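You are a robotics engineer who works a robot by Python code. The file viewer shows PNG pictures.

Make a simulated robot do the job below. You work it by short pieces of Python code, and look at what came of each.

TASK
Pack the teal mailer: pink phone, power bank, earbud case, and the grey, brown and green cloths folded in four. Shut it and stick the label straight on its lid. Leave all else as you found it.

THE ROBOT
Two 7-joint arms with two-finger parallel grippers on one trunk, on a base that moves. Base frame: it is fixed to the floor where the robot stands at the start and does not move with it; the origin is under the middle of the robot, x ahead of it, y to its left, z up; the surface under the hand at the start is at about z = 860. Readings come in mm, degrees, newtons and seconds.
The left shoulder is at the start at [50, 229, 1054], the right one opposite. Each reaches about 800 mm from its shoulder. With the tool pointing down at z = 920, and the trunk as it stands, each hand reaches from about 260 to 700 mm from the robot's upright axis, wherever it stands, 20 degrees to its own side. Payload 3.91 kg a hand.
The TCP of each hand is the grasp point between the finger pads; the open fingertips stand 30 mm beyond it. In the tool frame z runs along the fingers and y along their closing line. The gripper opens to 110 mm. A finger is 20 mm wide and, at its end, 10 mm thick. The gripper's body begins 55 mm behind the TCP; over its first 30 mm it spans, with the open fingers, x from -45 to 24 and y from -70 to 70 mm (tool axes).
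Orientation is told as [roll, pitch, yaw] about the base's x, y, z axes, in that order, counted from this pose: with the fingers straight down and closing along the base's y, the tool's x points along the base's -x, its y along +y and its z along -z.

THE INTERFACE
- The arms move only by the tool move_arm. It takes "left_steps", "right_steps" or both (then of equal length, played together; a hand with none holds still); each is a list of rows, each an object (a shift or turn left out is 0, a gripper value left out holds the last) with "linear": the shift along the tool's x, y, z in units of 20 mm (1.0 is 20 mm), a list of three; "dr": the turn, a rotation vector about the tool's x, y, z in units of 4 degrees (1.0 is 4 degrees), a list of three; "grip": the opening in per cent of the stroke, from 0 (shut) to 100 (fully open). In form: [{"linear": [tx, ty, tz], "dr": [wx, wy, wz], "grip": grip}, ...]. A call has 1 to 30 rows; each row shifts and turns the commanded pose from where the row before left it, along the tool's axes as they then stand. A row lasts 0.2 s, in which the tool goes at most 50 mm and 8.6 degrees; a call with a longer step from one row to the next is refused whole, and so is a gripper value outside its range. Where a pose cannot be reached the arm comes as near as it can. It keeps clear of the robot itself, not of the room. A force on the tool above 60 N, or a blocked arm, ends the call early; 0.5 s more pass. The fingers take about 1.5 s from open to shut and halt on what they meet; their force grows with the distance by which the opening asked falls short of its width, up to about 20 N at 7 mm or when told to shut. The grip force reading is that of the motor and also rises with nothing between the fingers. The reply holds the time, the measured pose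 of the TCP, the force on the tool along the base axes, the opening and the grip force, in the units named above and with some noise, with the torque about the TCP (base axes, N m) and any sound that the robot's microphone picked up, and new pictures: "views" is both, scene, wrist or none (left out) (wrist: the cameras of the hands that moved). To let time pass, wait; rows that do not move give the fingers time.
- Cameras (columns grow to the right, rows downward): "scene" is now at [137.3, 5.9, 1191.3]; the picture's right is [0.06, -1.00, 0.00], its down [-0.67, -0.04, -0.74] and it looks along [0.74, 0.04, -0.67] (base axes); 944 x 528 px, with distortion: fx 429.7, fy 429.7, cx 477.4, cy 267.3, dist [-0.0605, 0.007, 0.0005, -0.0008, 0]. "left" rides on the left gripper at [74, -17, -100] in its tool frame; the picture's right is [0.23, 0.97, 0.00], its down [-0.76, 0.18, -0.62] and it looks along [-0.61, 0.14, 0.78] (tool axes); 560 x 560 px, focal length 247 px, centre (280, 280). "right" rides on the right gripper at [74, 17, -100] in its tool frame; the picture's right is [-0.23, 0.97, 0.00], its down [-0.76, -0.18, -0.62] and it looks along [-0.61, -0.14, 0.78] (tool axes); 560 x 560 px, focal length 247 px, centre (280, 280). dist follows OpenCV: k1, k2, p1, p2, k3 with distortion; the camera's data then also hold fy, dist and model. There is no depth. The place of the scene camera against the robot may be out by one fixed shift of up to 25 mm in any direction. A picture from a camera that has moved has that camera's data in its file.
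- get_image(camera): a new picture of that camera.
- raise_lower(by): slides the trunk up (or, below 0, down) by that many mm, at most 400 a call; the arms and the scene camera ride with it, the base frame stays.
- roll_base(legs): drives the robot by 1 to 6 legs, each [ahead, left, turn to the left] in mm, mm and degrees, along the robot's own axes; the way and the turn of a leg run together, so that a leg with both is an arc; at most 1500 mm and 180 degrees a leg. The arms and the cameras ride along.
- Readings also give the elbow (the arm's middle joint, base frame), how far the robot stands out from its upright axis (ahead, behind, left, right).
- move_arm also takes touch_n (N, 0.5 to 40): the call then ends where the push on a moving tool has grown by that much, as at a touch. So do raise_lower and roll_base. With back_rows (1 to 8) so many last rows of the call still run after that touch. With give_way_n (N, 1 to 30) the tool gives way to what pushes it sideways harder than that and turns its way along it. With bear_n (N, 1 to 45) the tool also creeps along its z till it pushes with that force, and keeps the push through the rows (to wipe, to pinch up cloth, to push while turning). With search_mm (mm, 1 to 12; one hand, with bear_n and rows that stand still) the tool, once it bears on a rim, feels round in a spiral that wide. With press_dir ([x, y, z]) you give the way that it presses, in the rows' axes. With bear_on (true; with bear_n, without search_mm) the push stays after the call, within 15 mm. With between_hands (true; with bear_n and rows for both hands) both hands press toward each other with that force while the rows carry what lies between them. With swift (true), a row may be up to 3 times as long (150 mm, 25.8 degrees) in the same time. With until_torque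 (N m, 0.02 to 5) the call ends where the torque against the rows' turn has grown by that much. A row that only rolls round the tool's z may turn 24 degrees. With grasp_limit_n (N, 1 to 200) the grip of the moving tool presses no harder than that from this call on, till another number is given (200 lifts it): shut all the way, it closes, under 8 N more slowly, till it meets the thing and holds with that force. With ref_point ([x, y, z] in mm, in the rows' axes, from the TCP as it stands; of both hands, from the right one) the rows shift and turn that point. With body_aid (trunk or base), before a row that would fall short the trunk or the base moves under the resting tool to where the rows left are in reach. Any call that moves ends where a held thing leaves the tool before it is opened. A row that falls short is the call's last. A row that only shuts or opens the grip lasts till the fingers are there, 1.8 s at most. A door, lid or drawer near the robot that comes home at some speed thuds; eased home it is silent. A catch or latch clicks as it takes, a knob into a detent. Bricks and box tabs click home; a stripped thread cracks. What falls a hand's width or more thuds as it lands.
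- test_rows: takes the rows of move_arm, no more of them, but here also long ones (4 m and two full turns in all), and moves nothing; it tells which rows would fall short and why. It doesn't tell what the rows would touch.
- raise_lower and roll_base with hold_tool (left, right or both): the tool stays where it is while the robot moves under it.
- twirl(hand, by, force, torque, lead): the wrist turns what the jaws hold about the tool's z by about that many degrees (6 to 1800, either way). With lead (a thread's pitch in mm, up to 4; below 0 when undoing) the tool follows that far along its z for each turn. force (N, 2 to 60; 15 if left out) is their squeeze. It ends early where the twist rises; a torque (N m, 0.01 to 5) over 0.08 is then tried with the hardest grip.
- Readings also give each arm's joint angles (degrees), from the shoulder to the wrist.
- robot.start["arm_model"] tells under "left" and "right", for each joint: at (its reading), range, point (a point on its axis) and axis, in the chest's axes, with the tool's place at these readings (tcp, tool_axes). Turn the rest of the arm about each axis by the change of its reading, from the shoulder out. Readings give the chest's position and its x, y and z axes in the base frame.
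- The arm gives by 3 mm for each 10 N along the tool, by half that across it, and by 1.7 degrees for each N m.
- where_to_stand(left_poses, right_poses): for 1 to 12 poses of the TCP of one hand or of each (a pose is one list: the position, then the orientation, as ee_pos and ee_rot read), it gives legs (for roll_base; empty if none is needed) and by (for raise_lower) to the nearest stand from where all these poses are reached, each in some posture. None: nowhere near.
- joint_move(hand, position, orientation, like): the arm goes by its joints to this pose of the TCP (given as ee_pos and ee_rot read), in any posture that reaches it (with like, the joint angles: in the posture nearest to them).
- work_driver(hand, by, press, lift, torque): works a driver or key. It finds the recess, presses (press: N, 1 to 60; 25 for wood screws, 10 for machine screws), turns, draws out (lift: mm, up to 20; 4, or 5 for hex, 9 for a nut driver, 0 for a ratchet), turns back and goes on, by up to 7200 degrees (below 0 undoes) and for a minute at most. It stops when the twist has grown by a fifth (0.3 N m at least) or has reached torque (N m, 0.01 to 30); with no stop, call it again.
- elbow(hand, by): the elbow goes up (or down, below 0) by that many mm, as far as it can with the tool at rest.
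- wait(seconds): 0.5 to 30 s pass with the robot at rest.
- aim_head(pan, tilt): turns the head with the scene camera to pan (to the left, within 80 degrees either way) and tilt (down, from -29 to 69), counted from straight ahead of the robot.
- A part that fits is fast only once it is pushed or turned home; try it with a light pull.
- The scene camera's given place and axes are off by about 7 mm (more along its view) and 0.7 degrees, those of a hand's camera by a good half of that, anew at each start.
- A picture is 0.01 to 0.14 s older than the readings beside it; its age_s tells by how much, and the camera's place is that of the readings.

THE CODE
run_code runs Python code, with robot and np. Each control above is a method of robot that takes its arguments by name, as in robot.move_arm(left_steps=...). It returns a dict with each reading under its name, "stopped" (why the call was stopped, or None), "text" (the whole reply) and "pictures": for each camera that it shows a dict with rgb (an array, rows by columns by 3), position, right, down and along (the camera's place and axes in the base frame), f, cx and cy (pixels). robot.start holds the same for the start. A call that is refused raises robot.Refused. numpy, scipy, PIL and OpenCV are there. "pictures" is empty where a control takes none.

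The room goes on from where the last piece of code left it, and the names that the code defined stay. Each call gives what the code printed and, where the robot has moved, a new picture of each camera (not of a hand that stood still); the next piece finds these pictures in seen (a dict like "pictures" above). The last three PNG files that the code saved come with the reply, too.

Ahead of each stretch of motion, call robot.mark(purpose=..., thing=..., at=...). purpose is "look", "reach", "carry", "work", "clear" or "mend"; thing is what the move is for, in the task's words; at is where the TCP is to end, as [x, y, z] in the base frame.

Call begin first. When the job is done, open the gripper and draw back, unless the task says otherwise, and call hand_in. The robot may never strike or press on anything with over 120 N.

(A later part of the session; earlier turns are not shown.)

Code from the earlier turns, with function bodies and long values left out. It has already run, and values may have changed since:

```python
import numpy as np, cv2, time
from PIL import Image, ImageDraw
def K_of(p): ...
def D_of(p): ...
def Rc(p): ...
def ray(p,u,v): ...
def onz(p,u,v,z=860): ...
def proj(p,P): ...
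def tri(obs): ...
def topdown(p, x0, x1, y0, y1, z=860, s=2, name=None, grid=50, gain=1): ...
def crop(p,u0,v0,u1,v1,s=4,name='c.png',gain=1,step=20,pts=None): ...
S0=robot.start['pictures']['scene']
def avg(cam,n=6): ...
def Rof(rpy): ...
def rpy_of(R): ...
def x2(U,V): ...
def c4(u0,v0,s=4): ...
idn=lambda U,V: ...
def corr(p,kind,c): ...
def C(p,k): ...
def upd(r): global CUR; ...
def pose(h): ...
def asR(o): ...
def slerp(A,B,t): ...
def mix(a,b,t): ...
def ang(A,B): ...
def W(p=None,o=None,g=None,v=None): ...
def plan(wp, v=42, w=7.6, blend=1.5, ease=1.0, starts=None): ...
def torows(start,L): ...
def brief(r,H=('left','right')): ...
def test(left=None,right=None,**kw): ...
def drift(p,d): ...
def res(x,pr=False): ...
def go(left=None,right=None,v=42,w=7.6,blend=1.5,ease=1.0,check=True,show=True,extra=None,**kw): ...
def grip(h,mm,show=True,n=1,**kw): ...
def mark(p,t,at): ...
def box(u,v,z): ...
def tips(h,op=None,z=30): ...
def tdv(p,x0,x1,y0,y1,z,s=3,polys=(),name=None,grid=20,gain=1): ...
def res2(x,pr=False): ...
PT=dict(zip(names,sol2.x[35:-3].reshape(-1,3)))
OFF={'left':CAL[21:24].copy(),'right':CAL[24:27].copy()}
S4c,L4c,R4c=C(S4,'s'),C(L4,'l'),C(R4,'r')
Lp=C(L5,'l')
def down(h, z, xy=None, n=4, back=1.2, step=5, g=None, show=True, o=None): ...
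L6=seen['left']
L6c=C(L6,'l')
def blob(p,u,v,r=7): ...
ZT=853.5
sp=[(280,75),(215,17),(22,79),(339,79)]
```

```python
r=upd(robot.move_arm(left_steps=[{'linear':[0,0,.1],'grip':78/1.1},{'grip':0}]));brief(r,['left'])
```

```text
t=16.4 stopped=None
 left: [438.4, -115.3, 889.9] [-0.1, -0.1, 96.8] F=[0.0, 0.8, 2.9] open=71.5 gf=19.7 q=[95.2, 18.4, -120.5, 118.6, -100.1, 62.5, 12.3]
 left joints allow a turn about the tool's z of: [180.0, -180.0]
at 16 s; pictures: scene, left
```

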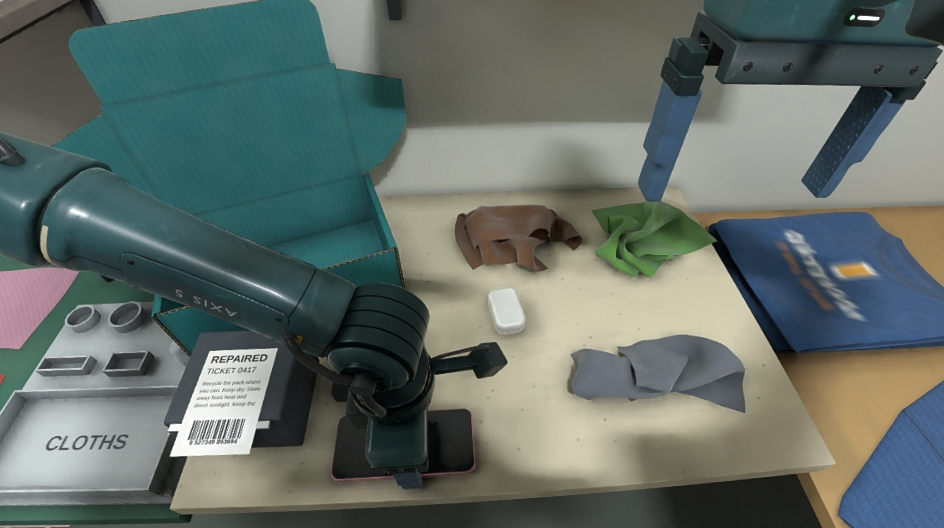

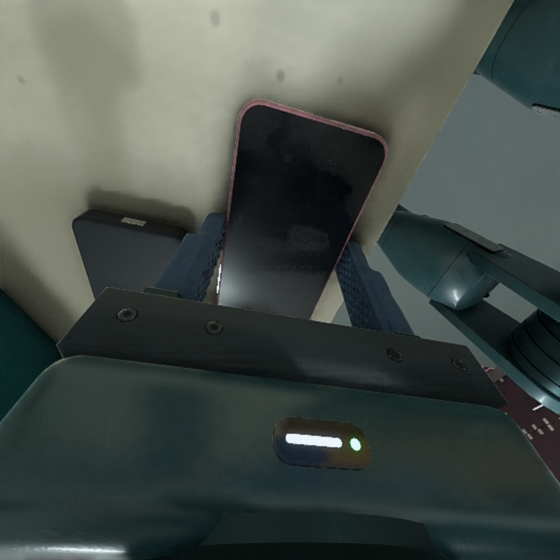

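```python
BC=np.mean([PT[k] for k in('bFLt','bFRt','bBRt','bBLt')],0)*[1,1,0];print(BC)
mark('carry','pink phone',box(-31,-14,893))
p,_=pose('left')
r=go(left=[W(p+[0,0,25],v=25),W([470,-90,1005],100),W(box(-31,-14,1020),114.35),W(box(-31,-14,992),v=25)],v=40)
print(r['left_torque'])
```

```text
[670.86  94.86   0.  ]
t=19.4 stopped=None
 left: [645.6, 118.8, 989.4] [0.5, 0.0, 114.2] F=[0.0, 0.1, -1.9] open=71.5 gf=20.8 q=[101.9, 39.3, -114.3, 77.7, -76.7, 76.2, -36.8]
 left joints allow a turn about the tool's z of: [130.0, -210.0]
[-0.02, -0.01, 0.0]
at 19 s; pictures: scene, left
```

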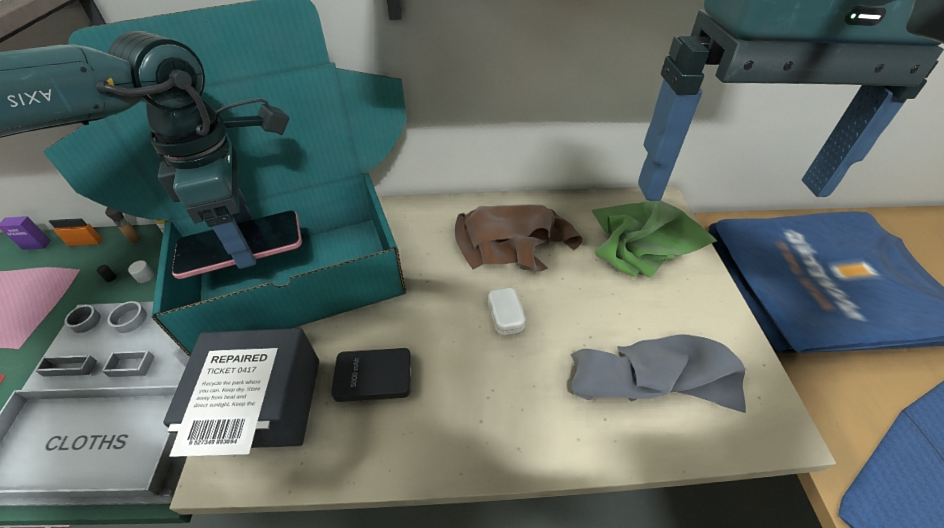

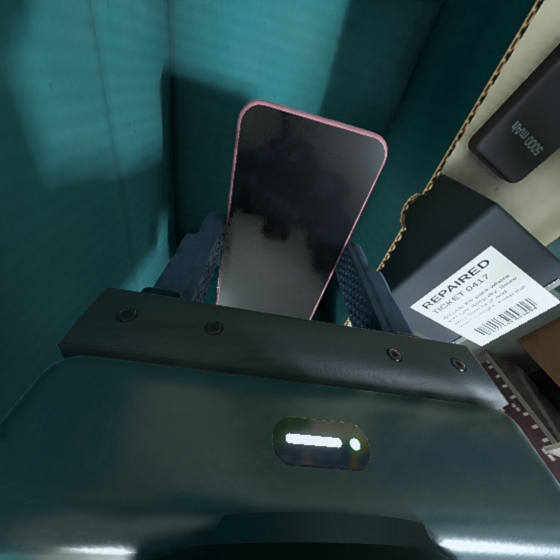

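```python
L7=seen['left'];L7c=C(L7,'l');Sx=C(seen['scene'],'s')
p,R=pose('left');p=p+OFF['left']
ph=np.array([p+R@np.array([x-10.7,y,25]) for x,y in((76,36),(76,-36),(-76,-36),(-76,36))])
rim=np.array([box(u,v,948) for u,v in((-134,-83),(134,-83),(134,83),(-134,83))])
tdv(L7c,520,820,-100,280,948,s=2.5,polys=[ph,rim],name='a1.png',gain=1.5)
crop(Sx,130,130,430,370,s=5,name='a2.png',pts=proj(Sx,np.vstack([ph,rim])),gain=1.3)
```

```text
at 19 s; pictures: a1.png, a2.png
```

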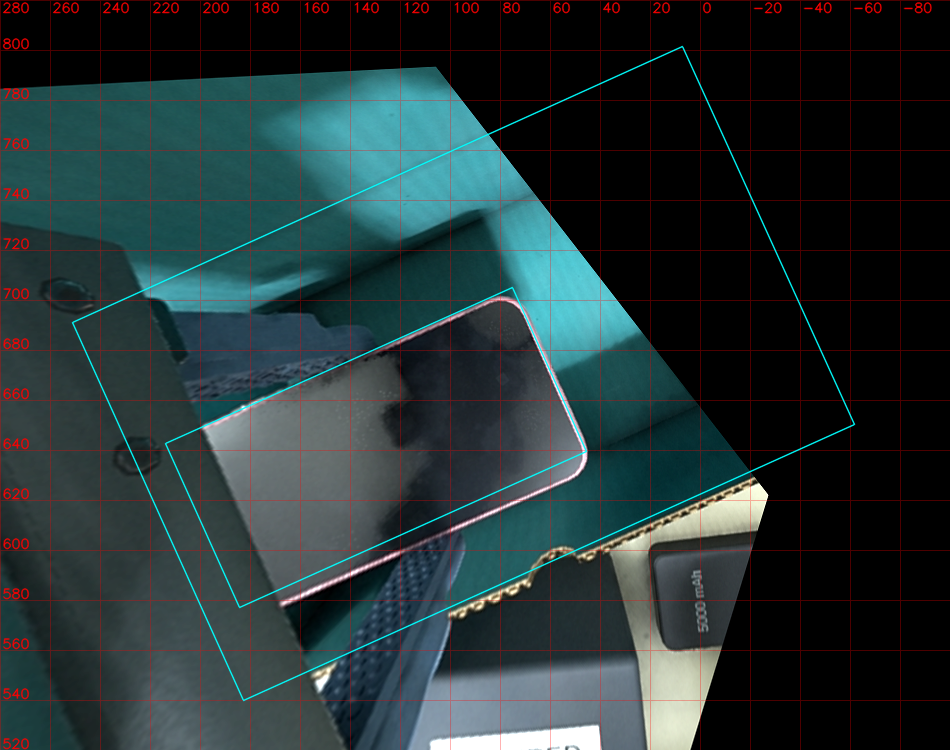

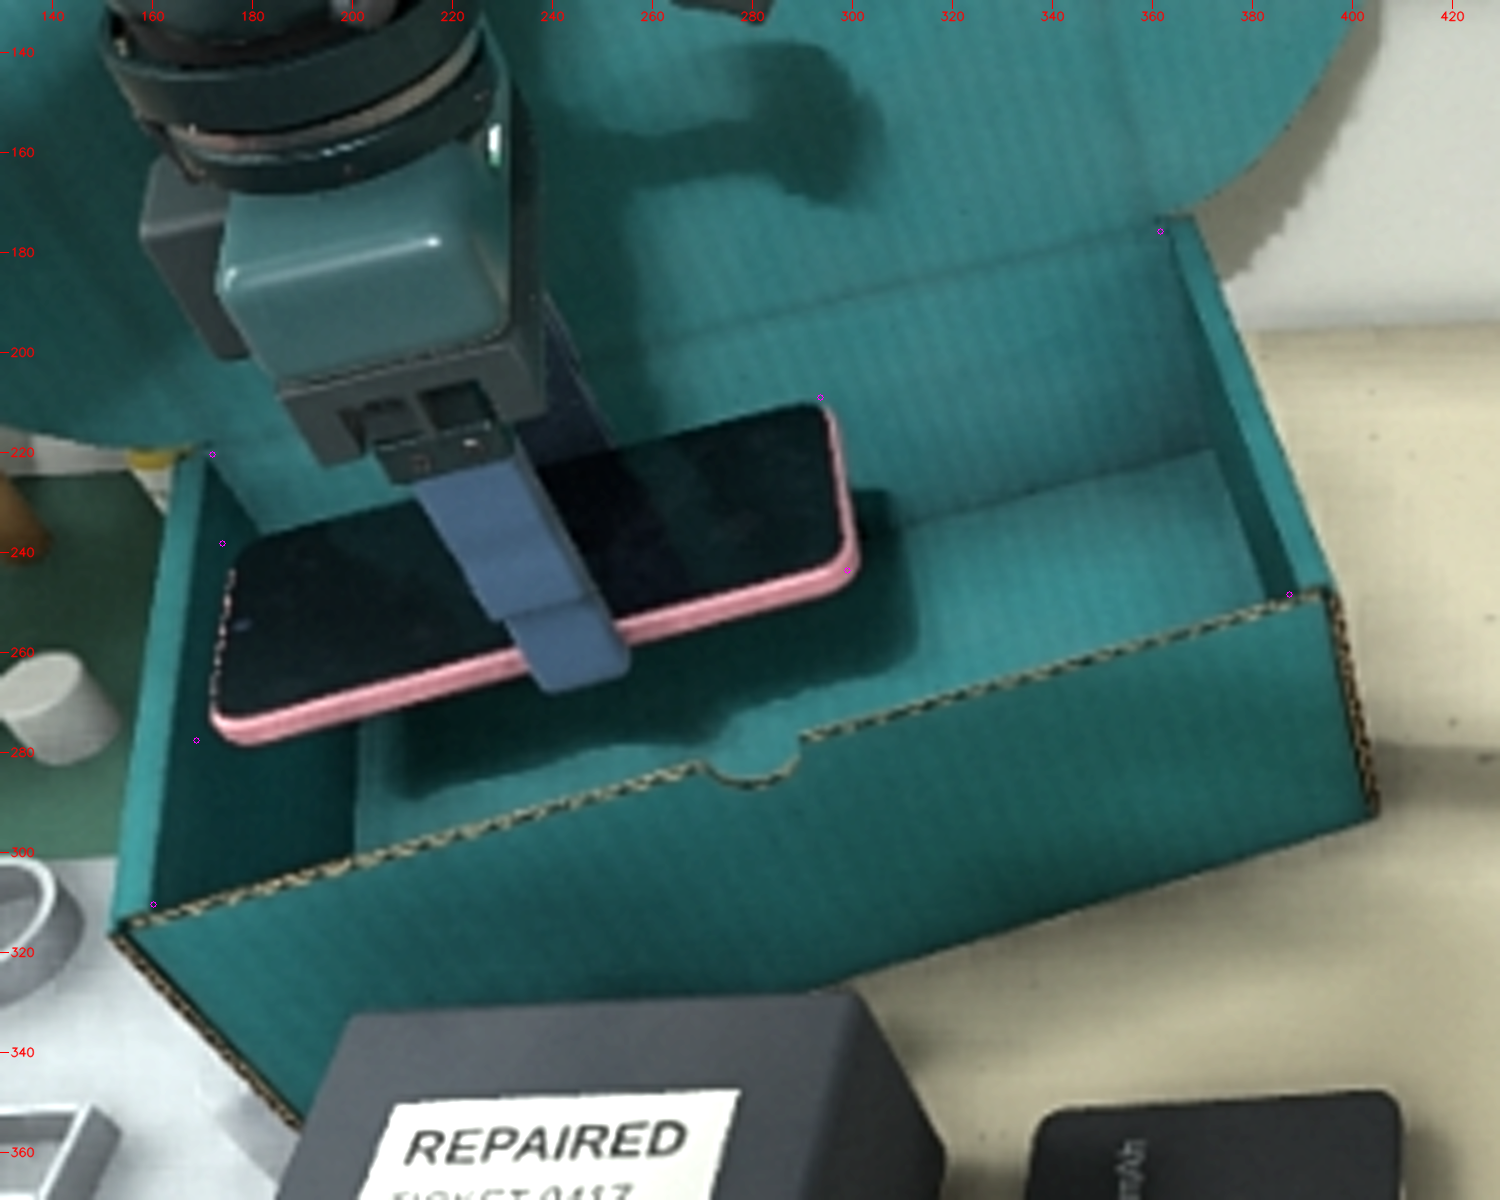

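```python
r=go(left=[W(box(-31,-14,906),114.35)],v=25)
r=down('left',884,n=2.5,step=3,back=0)
```

```text
t=20.9 stopped=None
 left: [645.9, 116.6, 905.5] [-0.1, -0.1, 114.7] F=[0.1, 0.1, -1.9] open=71.5 gf=20.2 q=[92.7, 37.1, -115.8, 74.7, -81.2, 67.5, -35.8]
 left joints allow a turn about the tool's z of: [130.0, -210.0]
t=22.7 stopped=stopped in row 7 (left hand): the force on the tool changed by as much as was asked; the commanded pose now lies on the row's line, as far along as the tool got
 left: [645.7, 116.2, 893.0] [-0.1, -0.2, 114.7] F=[-0.1, -0.1, -1.6] open=71.5 gf=19.5 q=[91.2, 36.6, -115.9, 73.8, -81.7, 66.3, -35.9]
 left joints allow a turn about the tool's z of: [130.0, -210.0]
 stopped in row 7 (left hand): the force on the tool changed by as much as was asked; the commanded pose now lies on the row's line, as far along as the tool got
at 23 s; pictures: scene, left
```

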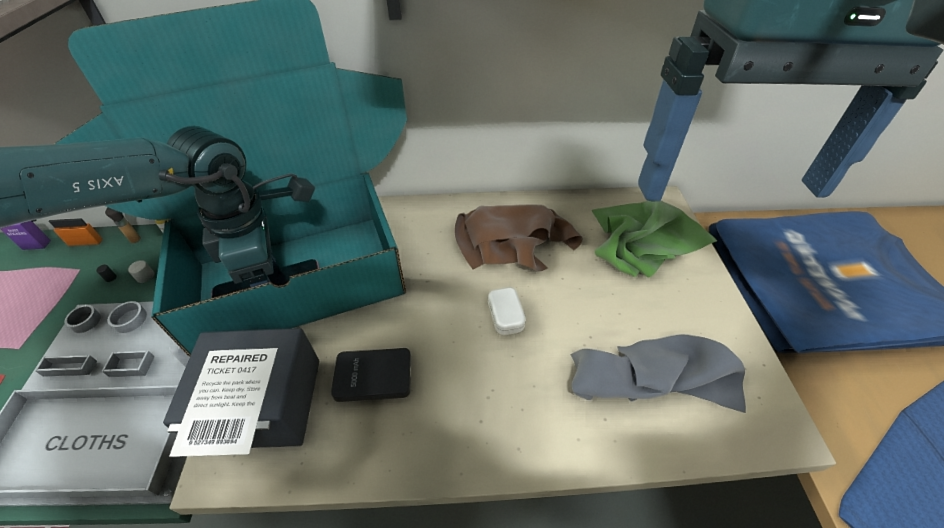

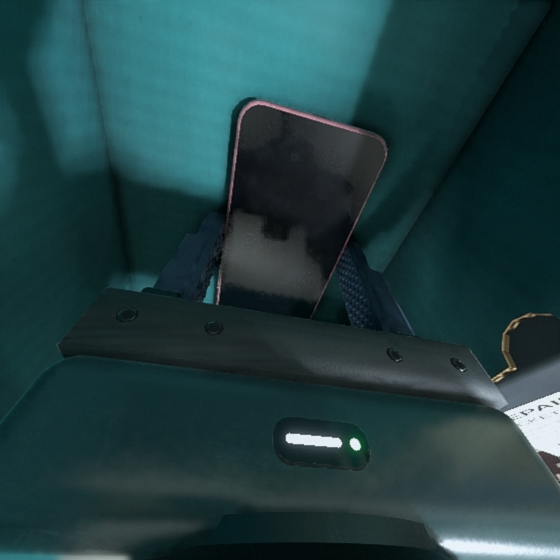

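```python
mark('clear','pink phone',box(-31,-14,1005))
grip('left',81,show=False)
p,_=pose('left')
mark('reach','power bank',[518,-53.5,894])
r=go(left=[W([p[0],p[1],1012],v=35),W([530,-45,1005],99),W([518,-53.5,925],97,v=30)])
L8=C(seen['left'],'l')
```

```text
t=26.1 stopped=None
 left: [516.4, -53.1, 924.6] [-0.4, 0.0, 96.8] F=[-0.1, 0.1, 0.1] open=81.6 gf=0.1 q=[98.3, 29.8, -116.7, 110.0, -91.2, 66.3, -10.1]
 left joints allow a turn about the tool's z of: [160.0, -180.0]
at 26 s; pictures: scene, left
```

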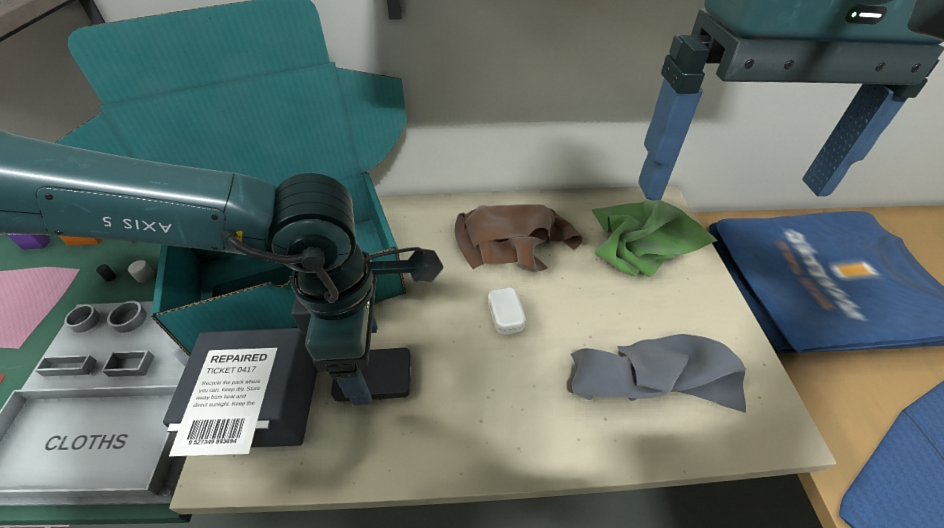

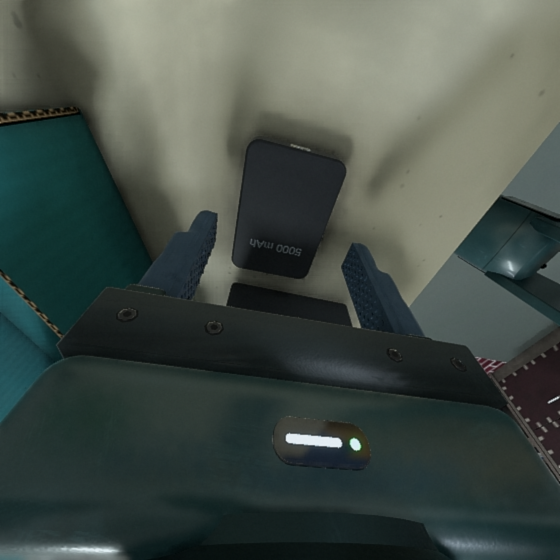

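```python
L8=C(seen['left'],'l')
tdv(L8,450,590,-130,20,870,s=4,polys=tips('left'),name='a1.png',gain=1.5)
```

```text
at 26 s; pictures: a1.png
```

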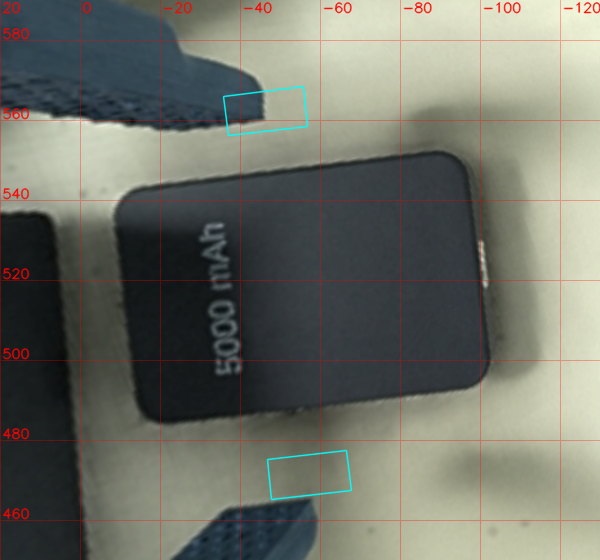

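```python
mark('reach','power bank',[519,-63,896.5])
r=go(left=[W([519,-63,910],97),W([519,-63,896.5])],v=18,show=False)
r=grip('left',0)
assert 54<r['left_opening']<64
mark('carry','power bank',box(77,26,900))
p,_=pose('left')
r=go(left=[W(p+[0,0,40],v=30),W([560,-60,1010],75),W(box(77,22,1015),30),W(box(77,26,985),24.35,v=25)],v=40)
L9=C(seen['left'],'l') if False else None
```

```text
t=28.5 stopped=None
 left: [519.5, -63.1, 896.9] [0.1, 0.0, 96.9] F=[-0.2, -0.4, 0.1] open=61.6 gf=20.1 q=[94.6, 26.9, -117.6, 106.5, -93.3, 64.5, -9.6]
 left joints allow a turn about the tool's z of: [160.0, -180.0]
t=31.6 stopped=None
 left: [726.1, 36.3, 984.2] [0.0, 0.3, 24.3] F=[-0.4, 0.0, -1.2] open=61.6 gf=20.0 q=[92.7, 17.1, -104.4, 48.2, -78.7, 81.8, -131.6]
 left joints allow a turn about the tool's z of: [40.0, -310.0]
at 32 s; pictures: scene, left
```

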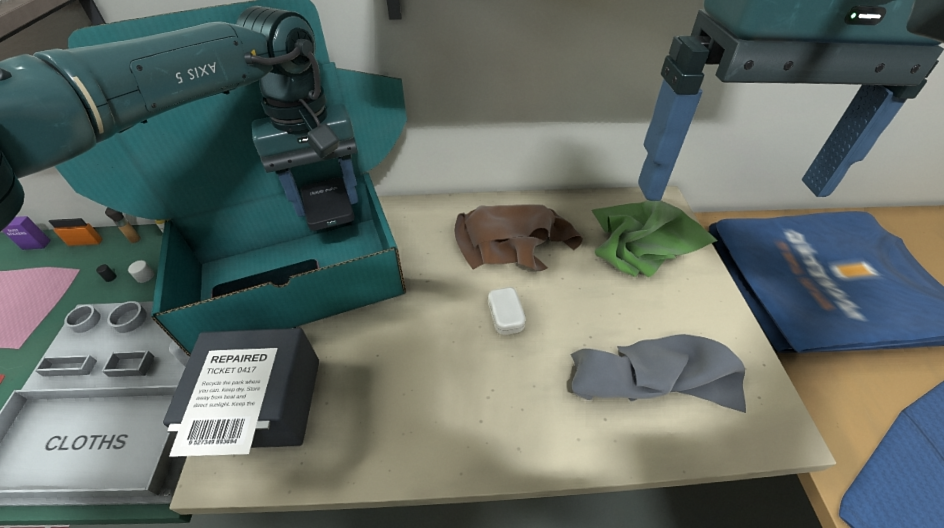

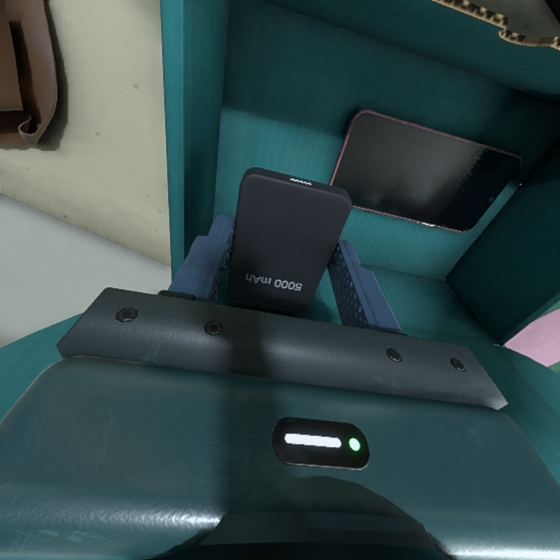

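```python
L9=C(seen['left'],'l');Sx=C(seen['scene'],'s')
p,R=pose('left');p=p+OFF['left']
pb=np.array([p+R@np.array([x-7,y,z]) for z in (22,36.5) for x,y in((46,31),(46,-31),(-46,-31),(-46,31))])
crop(L9,160,130,420,340,s=4,name='a1.png',pts=proj(L9,pb),gain=1.6)
crop(Sx,260,120,420,260,s=6,name='a2.png',pts=proj(Sx,pb),gain=1.4)
tdv(L9,520,840,-100,280,861,s=2.5,polys=[pb[:4],rim]+tips('left'),name='a3.png',gain=1.5)
```

```text
at 32 s; pictures: a1.png, a2.png, a3.png
```

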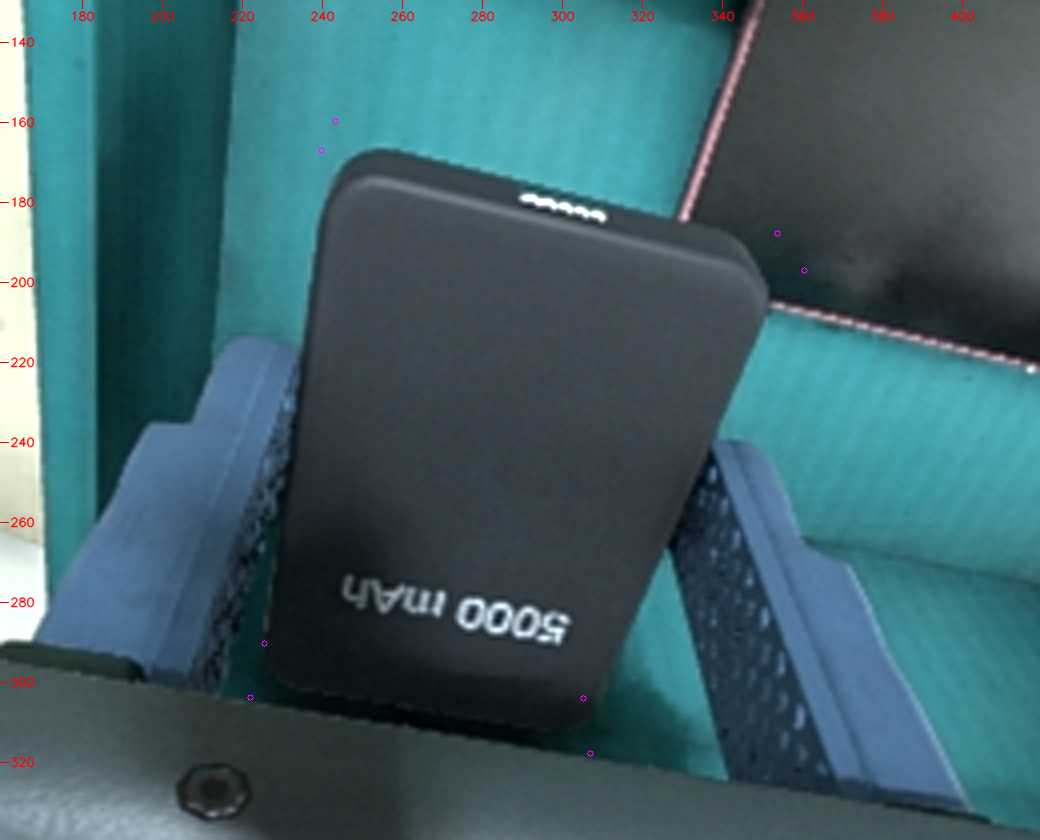

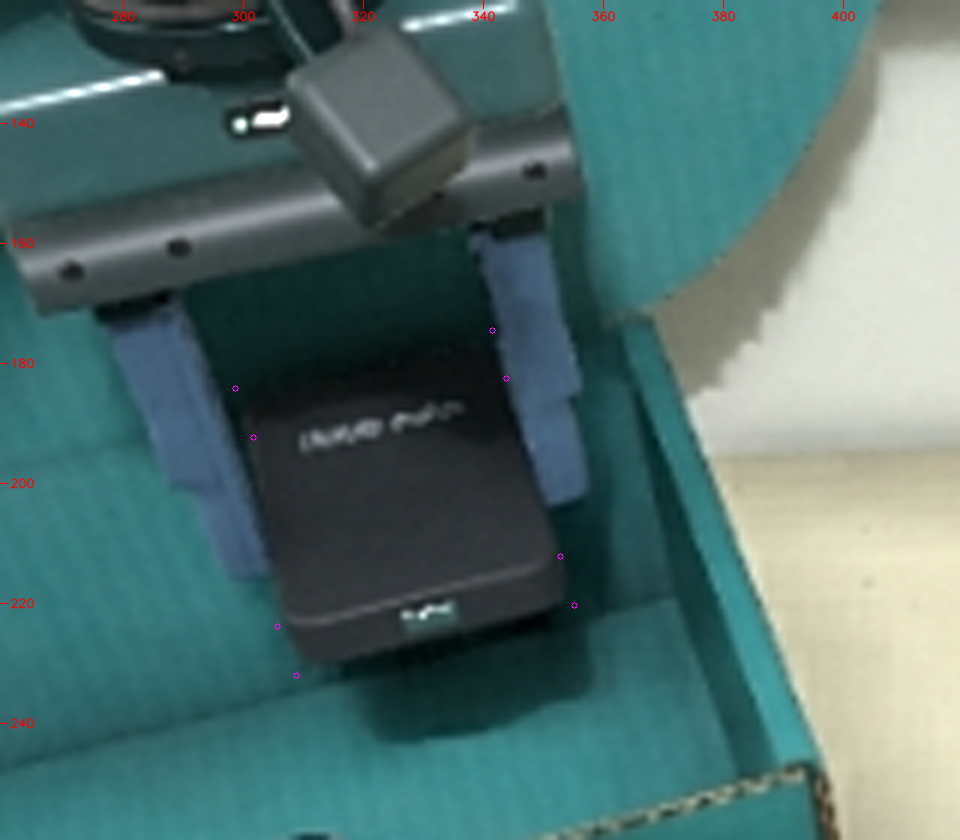

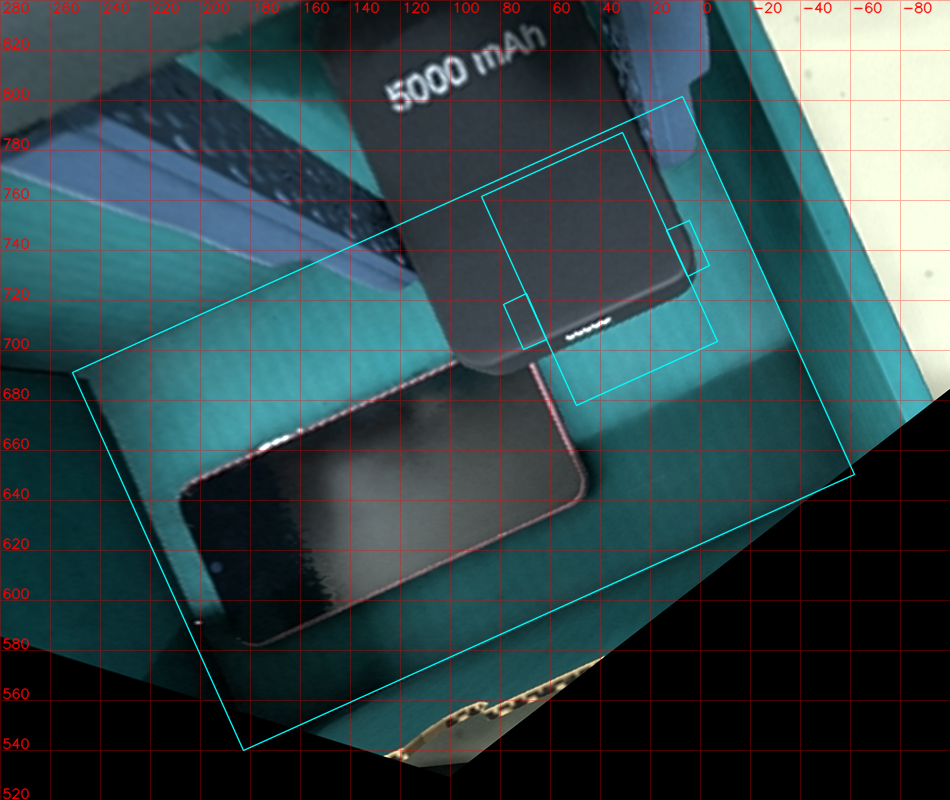

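```python
r=go(left=[W(box(77,21.5,965),24.35),W(box(77,21.5,912))],v=22)
r=down('left',892,n=2.5,step=3,back=0)
```

```text
t=33.1 stopped=None
 left: [723.0, 34.3, 912.0] [-0.3, -0.2, 24.4] F=[-0.2, -0.1, -1.1] open=61.6 gf=19.8 q=[85.7, 16.0, -105.5, 46.4, -81.3, 74.7, -131.6]
 left joints allow a turn about the tool's z of: [40.0, -310.0]
t=34.9 stopped=stopped in row 7 (left hand): the force on the tool changed by as much as was asked; the commanded pose now lies on the row's line, as far along as the tool got
 left: [723.2, 33.7, 898.9] [-0.3, -0.3, 24.5] F=[0.0, -0.3, 0.4] open=61.6 gf=19.7 q=[84.3, 15.3, -105.6, 44.9, -81.6, 73.6, -132.2]
 left joints allow a turn about the tool's z of: [40.0, -310.0]
 stopped in row 7 (left hand): the force on the tool changed by as much as was asked; the commanded pose now lies on the row's line, as far along as the tool got
at 35 s; pictures: scene, left
```

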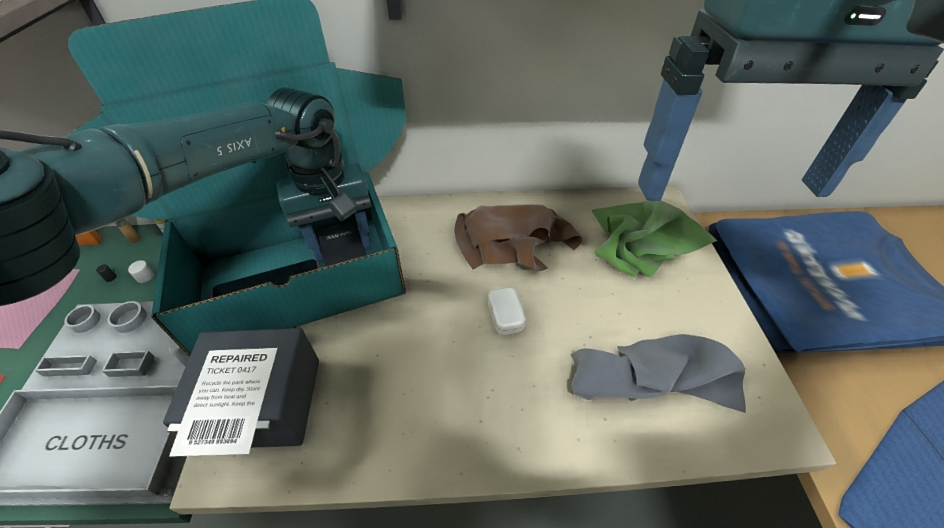

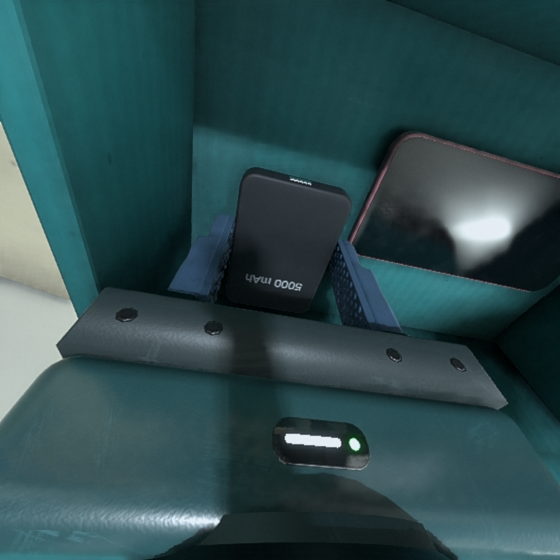

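```python
mark('clear','power bank',box(77,21,1010))
grip('left',68,show=False)
p,_=pose('left')
mark('reach','earbud case',[619.5,-215,900])
r=go(left=[W(box(77,18,1010),v=35),W([630,-150,1010],80,84),W([619.5,-215,975],100),W([619.5,-215,935],105,v=30)])
L8=C(robot.get_image(camera='left')['pictures']['left'],'l')
tdv(L8,560,690,-280,-150,879,s=4,polys=tips('left'),name='a1.png',gain=1.0)
```

```text
t=39.0 stopped=None
 left: [619.8, -215.7, 934.9] [0.3, -0.3, 105.1] F=[0.2, 0.2, -0.1] open=84.5 gf=0.0 q=[91.7, -4.3, -109.1, 64.6, -79.6, 73.8, -13.7]
 left joints allow a turn about the tool's z of: [150.0, -190.0]
at 39 s; pictures: scene, left, a1.png
```

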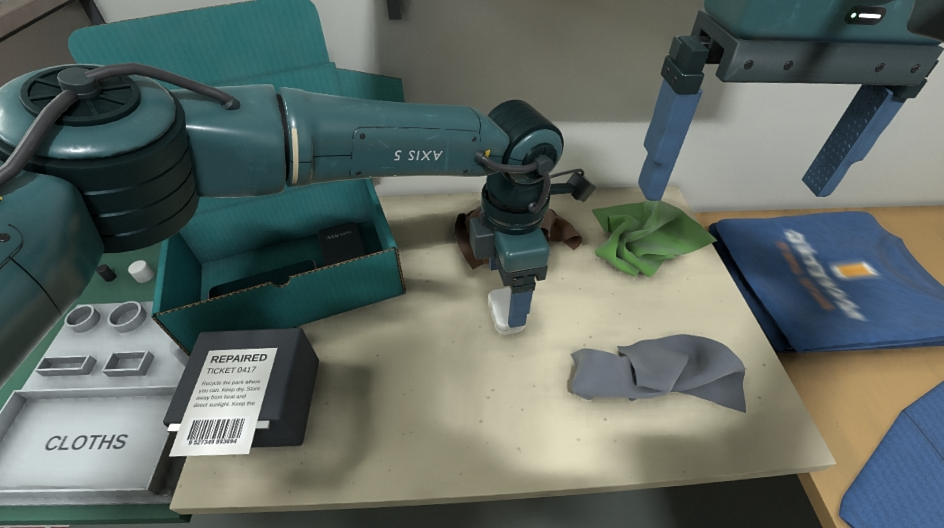

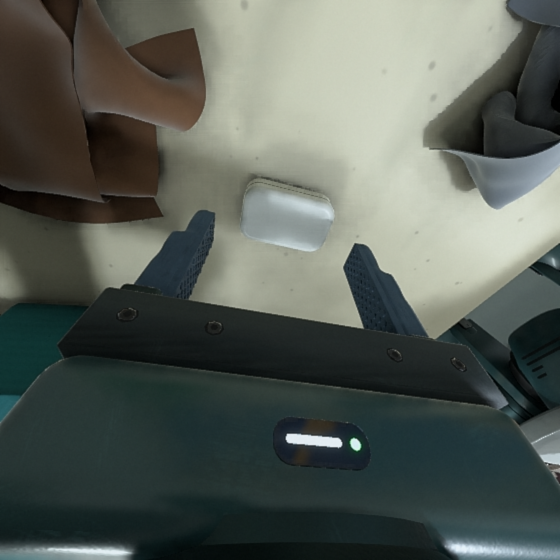

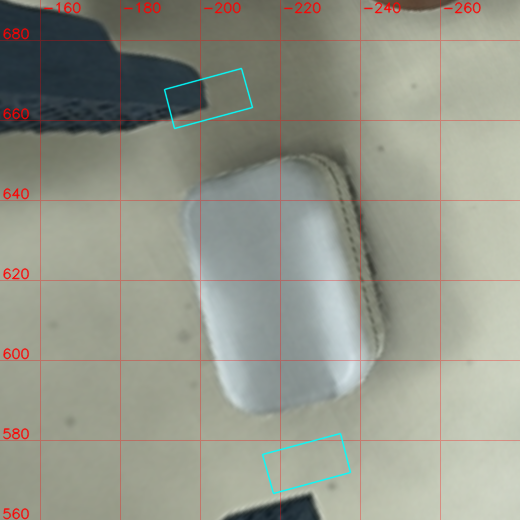

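```python
LB1=seen['left']
r=go(left=[W([619,-218.5,915],105),W([619,-218.5,899.5])],v=18,show=False)
r=grip('left',0)
assert 54<r['left_opening']<66
mark('carry','earbud case',box(80,-40,902))
p,_=pose('left')
r=go(left=[W(p+[0,0,45],v=30),W([630,-150,1012],75),W(box(80,-40,1015),30),W(box(80,-40,985),24.35,v=25)],v=40)
L9=C(robot.get_image(camera='left')['pictures']['left'],'l')
p,R=pose('left');p=p+OFF['left']
eb=np.array([p+R@np.array([x,y,20]) for x,y in((20,31),(20,-31),(-20,-31),(-20,31))])
tdv(L9,560,820,-100,160,868,s=3,polys=[eb,rim]+tips('left'),name='a3.png',gain=1.5)
```

```text
t=41.2 stopped=None
 left: [618.8, -218.1, 899.9] [-0.1, 0.3, 105.0] F=[0.0, -0.1, -0.2] open=63.2 gf=20.4 q=[88.1, -5.2, -111.0, 62.8, -82.0, 70.3, -13.8]
 left joints allow a turn about the tool's z of: [150.0, -190.0]
t=44.6 stopped=None
 left: [667.9, 5.1, 985.5] [0.2, 0.1, 24.4] F=[-0.2, -0.2, -0.2] open=63.2 gf=19.9 q=[94.8, 25.2, -103.9, 72.5, -82.2, 80.3, -115.3]
 left joints allow a turn about the tool's z of: [50.0, -290.0]
at 45 s; pictures: scene, left, a3.png
```

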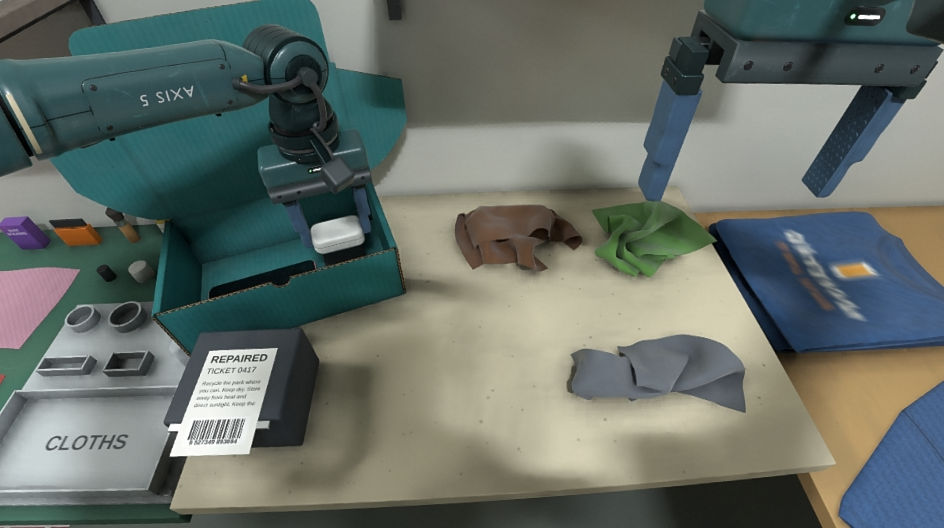

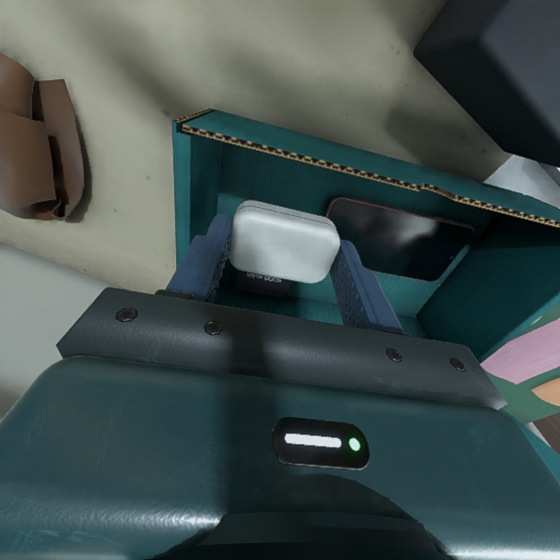

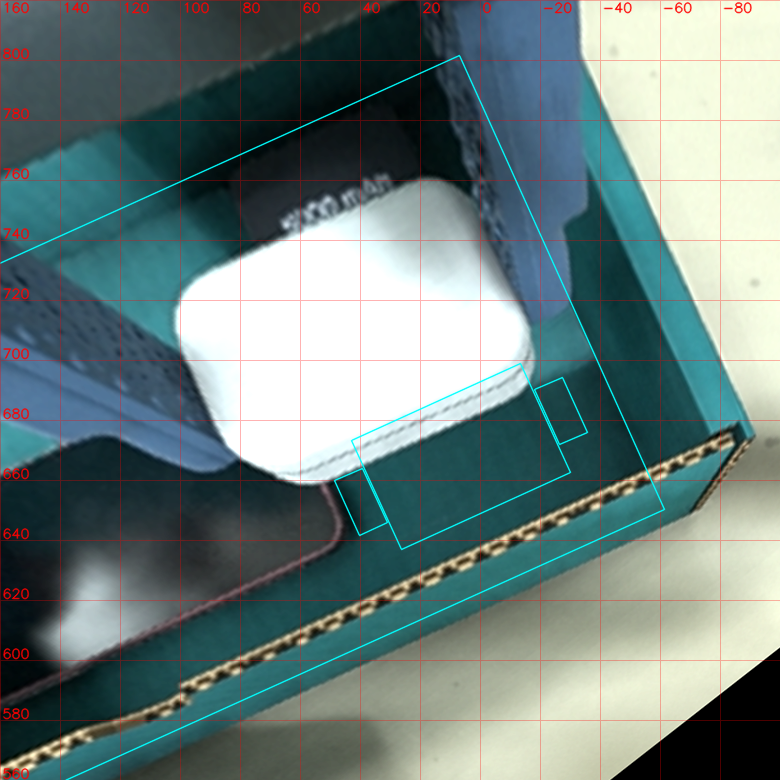

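```python
r=go(left=[W(box(80,-41,918),24.35)],v=24,show=False)
r=down('left',895,n=2.5,step=3,back=0)
```

```text
t=47.7 stopped=stopped in row 7 (left hand): the force on the tool changed by as much as was asked; the commanded pose now lies on the row's line, as far along as the tool got
 left: [666.5, 4.8, 903.2] [0.2, 0.0, 24.5] F=[0.0, -0.1, 0.3] open=63.2 gf=19.9 q=[87.6, 23.1, -107.9, 69.0, -85.2, 71.8, -115.9]
 left joints allow a turn about the tool's z of: [50.0, -290.0]
 stopped in row 7 (left hand): the force on the tool changed by as much as was asked; the commanded pose now lies on the row's line, as far along as the tool got
at 48 s; pictures: scene, left
```

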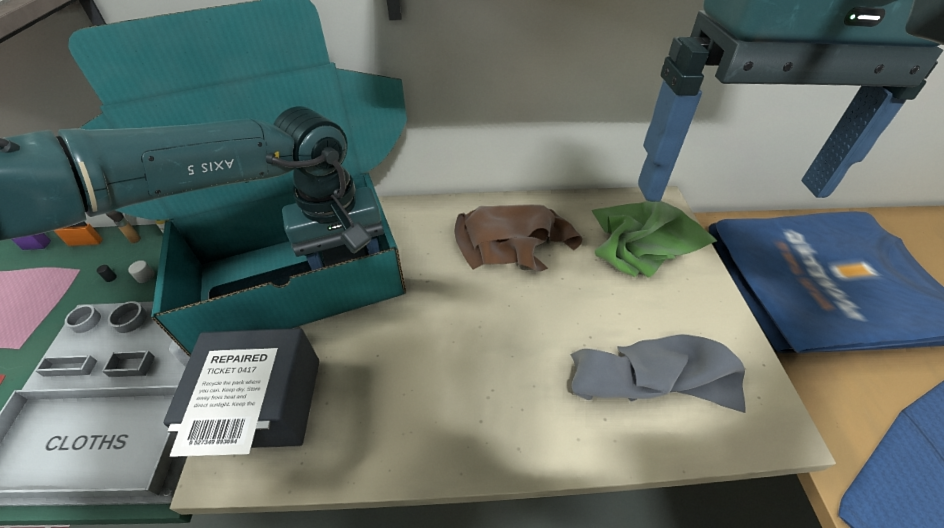

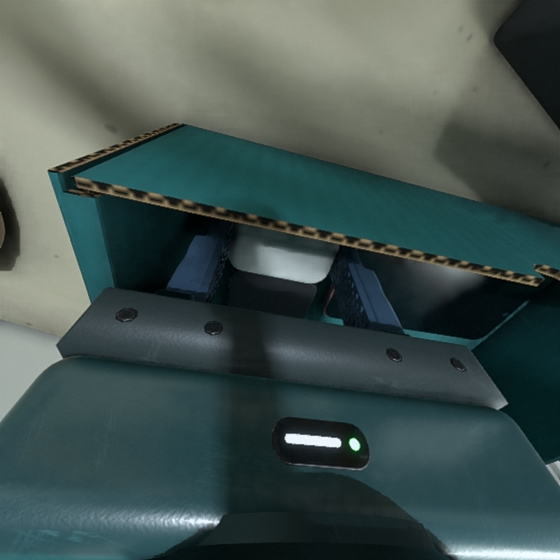

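```python
S5=avg('scene');S5c=C(S5,'s');R5c=C(avg('right'),'r')
a=crop(S5,555,320,765,425,s=8,name=None,step=10,gain=1.4);Image.fromarray(a).save('a1.png')
a=crop(R5c,175,120,335,220,s=9,name=None,step=10,gain=1.2);Image.fromarray(a).save('a2.png')
a=np.hstack([crop(S0,730,225,940,315,s=5,name=None,step=10,gain=1.3)[:450],cv2.resize(crop(LB1,410,0,560,220,s=4,name=None,gain=1.5),(307,450))]);Image.fromarray(a).save('a3.png')
```

```text
at 48 s; pictures: a1.png, a2.png, a3.png
```

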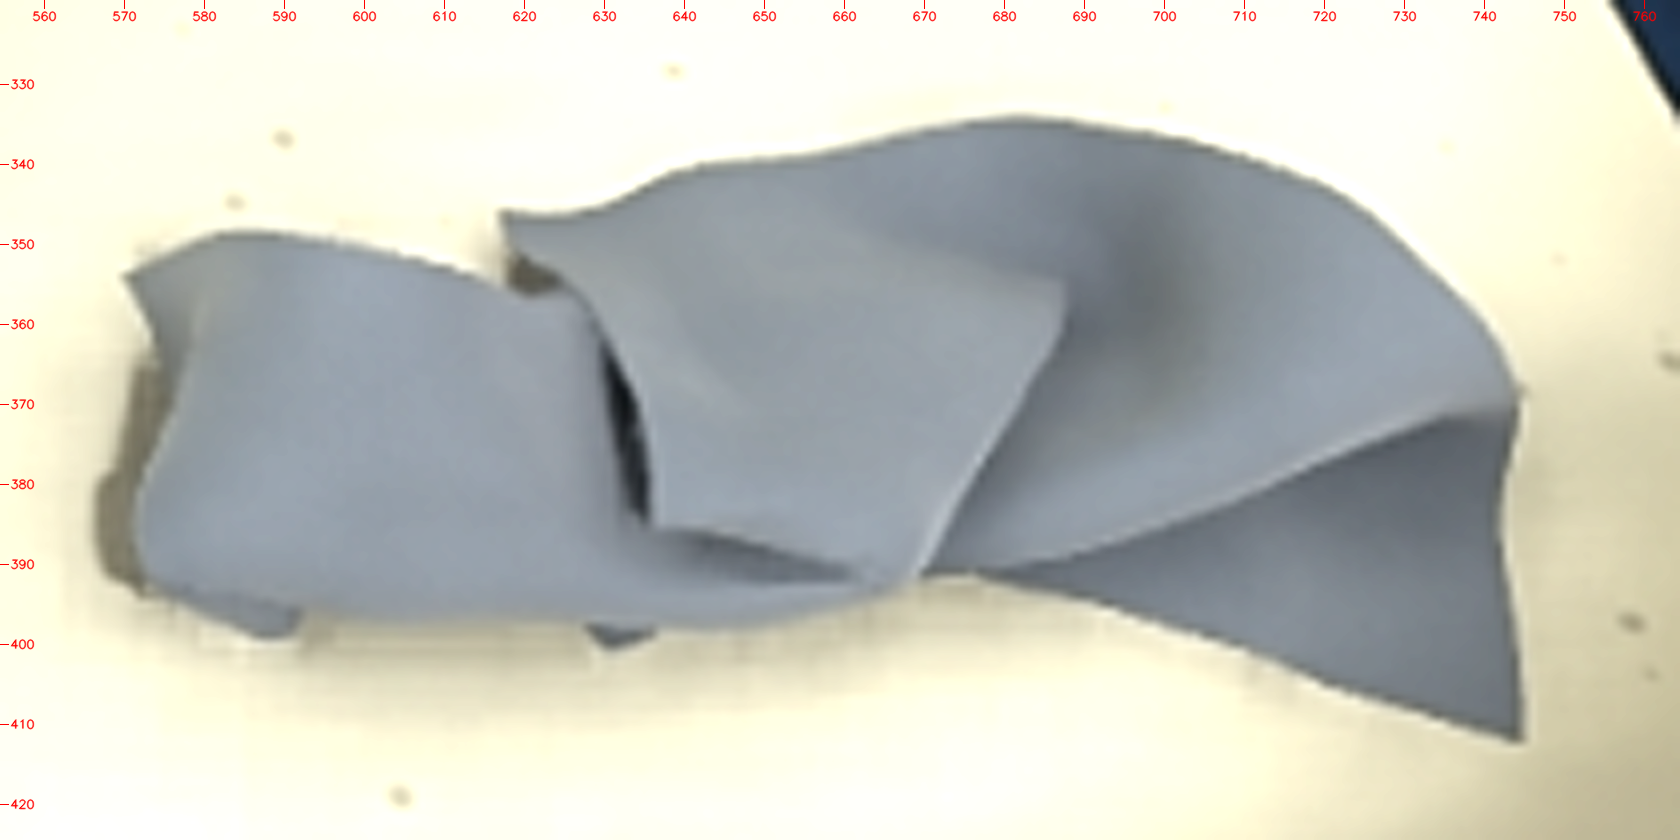

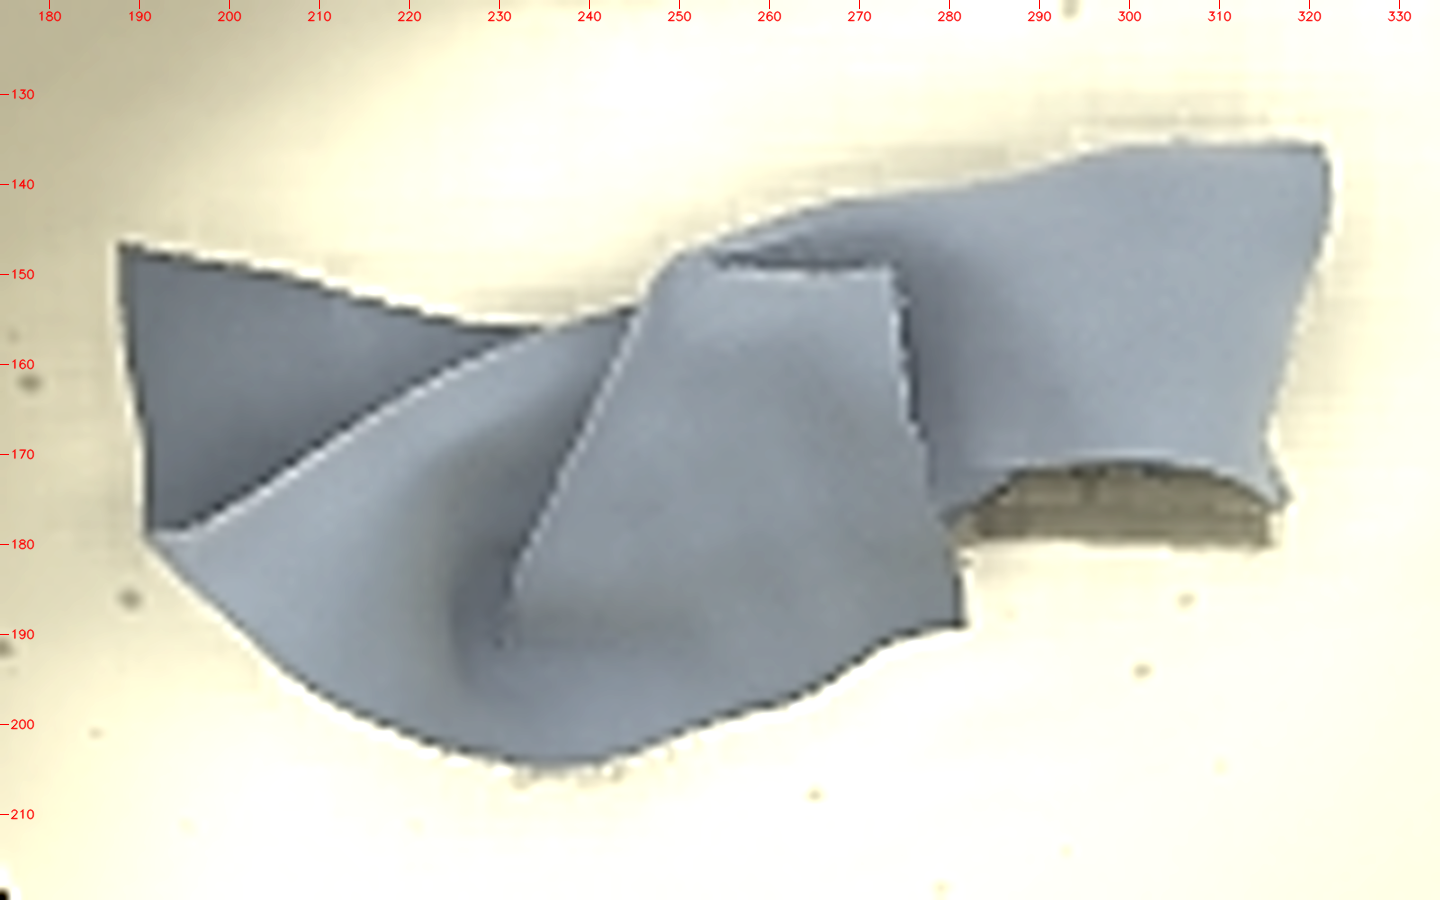

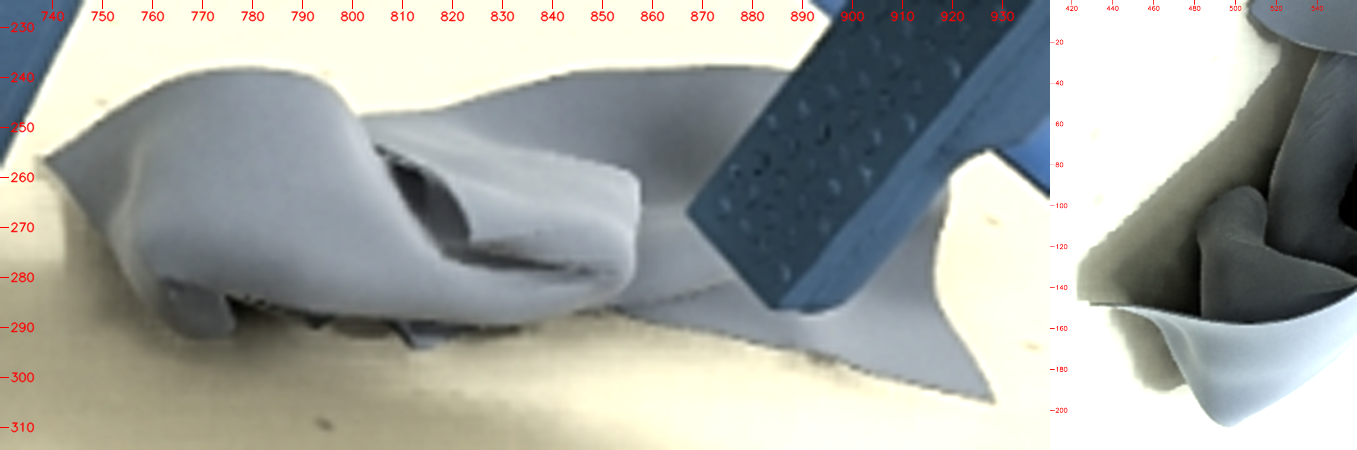

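```python
for n,a,b in (('A',(745,412.5),(187.5,146.3)),('C',(617,345.8),(282,189.3)),('B',(570,354),(318,175)),('pleat',(744.5,370),(190.5,179)),('f1',(636,385),(273.5,149)),('f2',(687.5,355),(231,188))):
    print(n,tri([(S5c,*a),(R5c,*b)]))
Image.fromarray(np.hstack([tdv(p,440,660,-560,-260,858,s=3,gain=1.2) for p in (S5c,R5c)])).save('a1.png')
```

```text
A (array([ 491.09, -499.84,  856.2 ]), [0.4, 0.4])
C (array([ 577.2 , -360.83,  856.78]), [0.5, 0.5])
B (array([ 561.1 , -297.89,  858.88]), [0.7, 0.7])
pleat (array([ 533.81, -503.27,  880.34]), [0.8, 0.8])
f1 (array([ 507.82, -364.73,  884.51]), [0.8, 0.8])
f2 (array([ 560.55, -445.68,  866.64]), [0.9, 0.9])
at 48 s; pictures: a1.png
```

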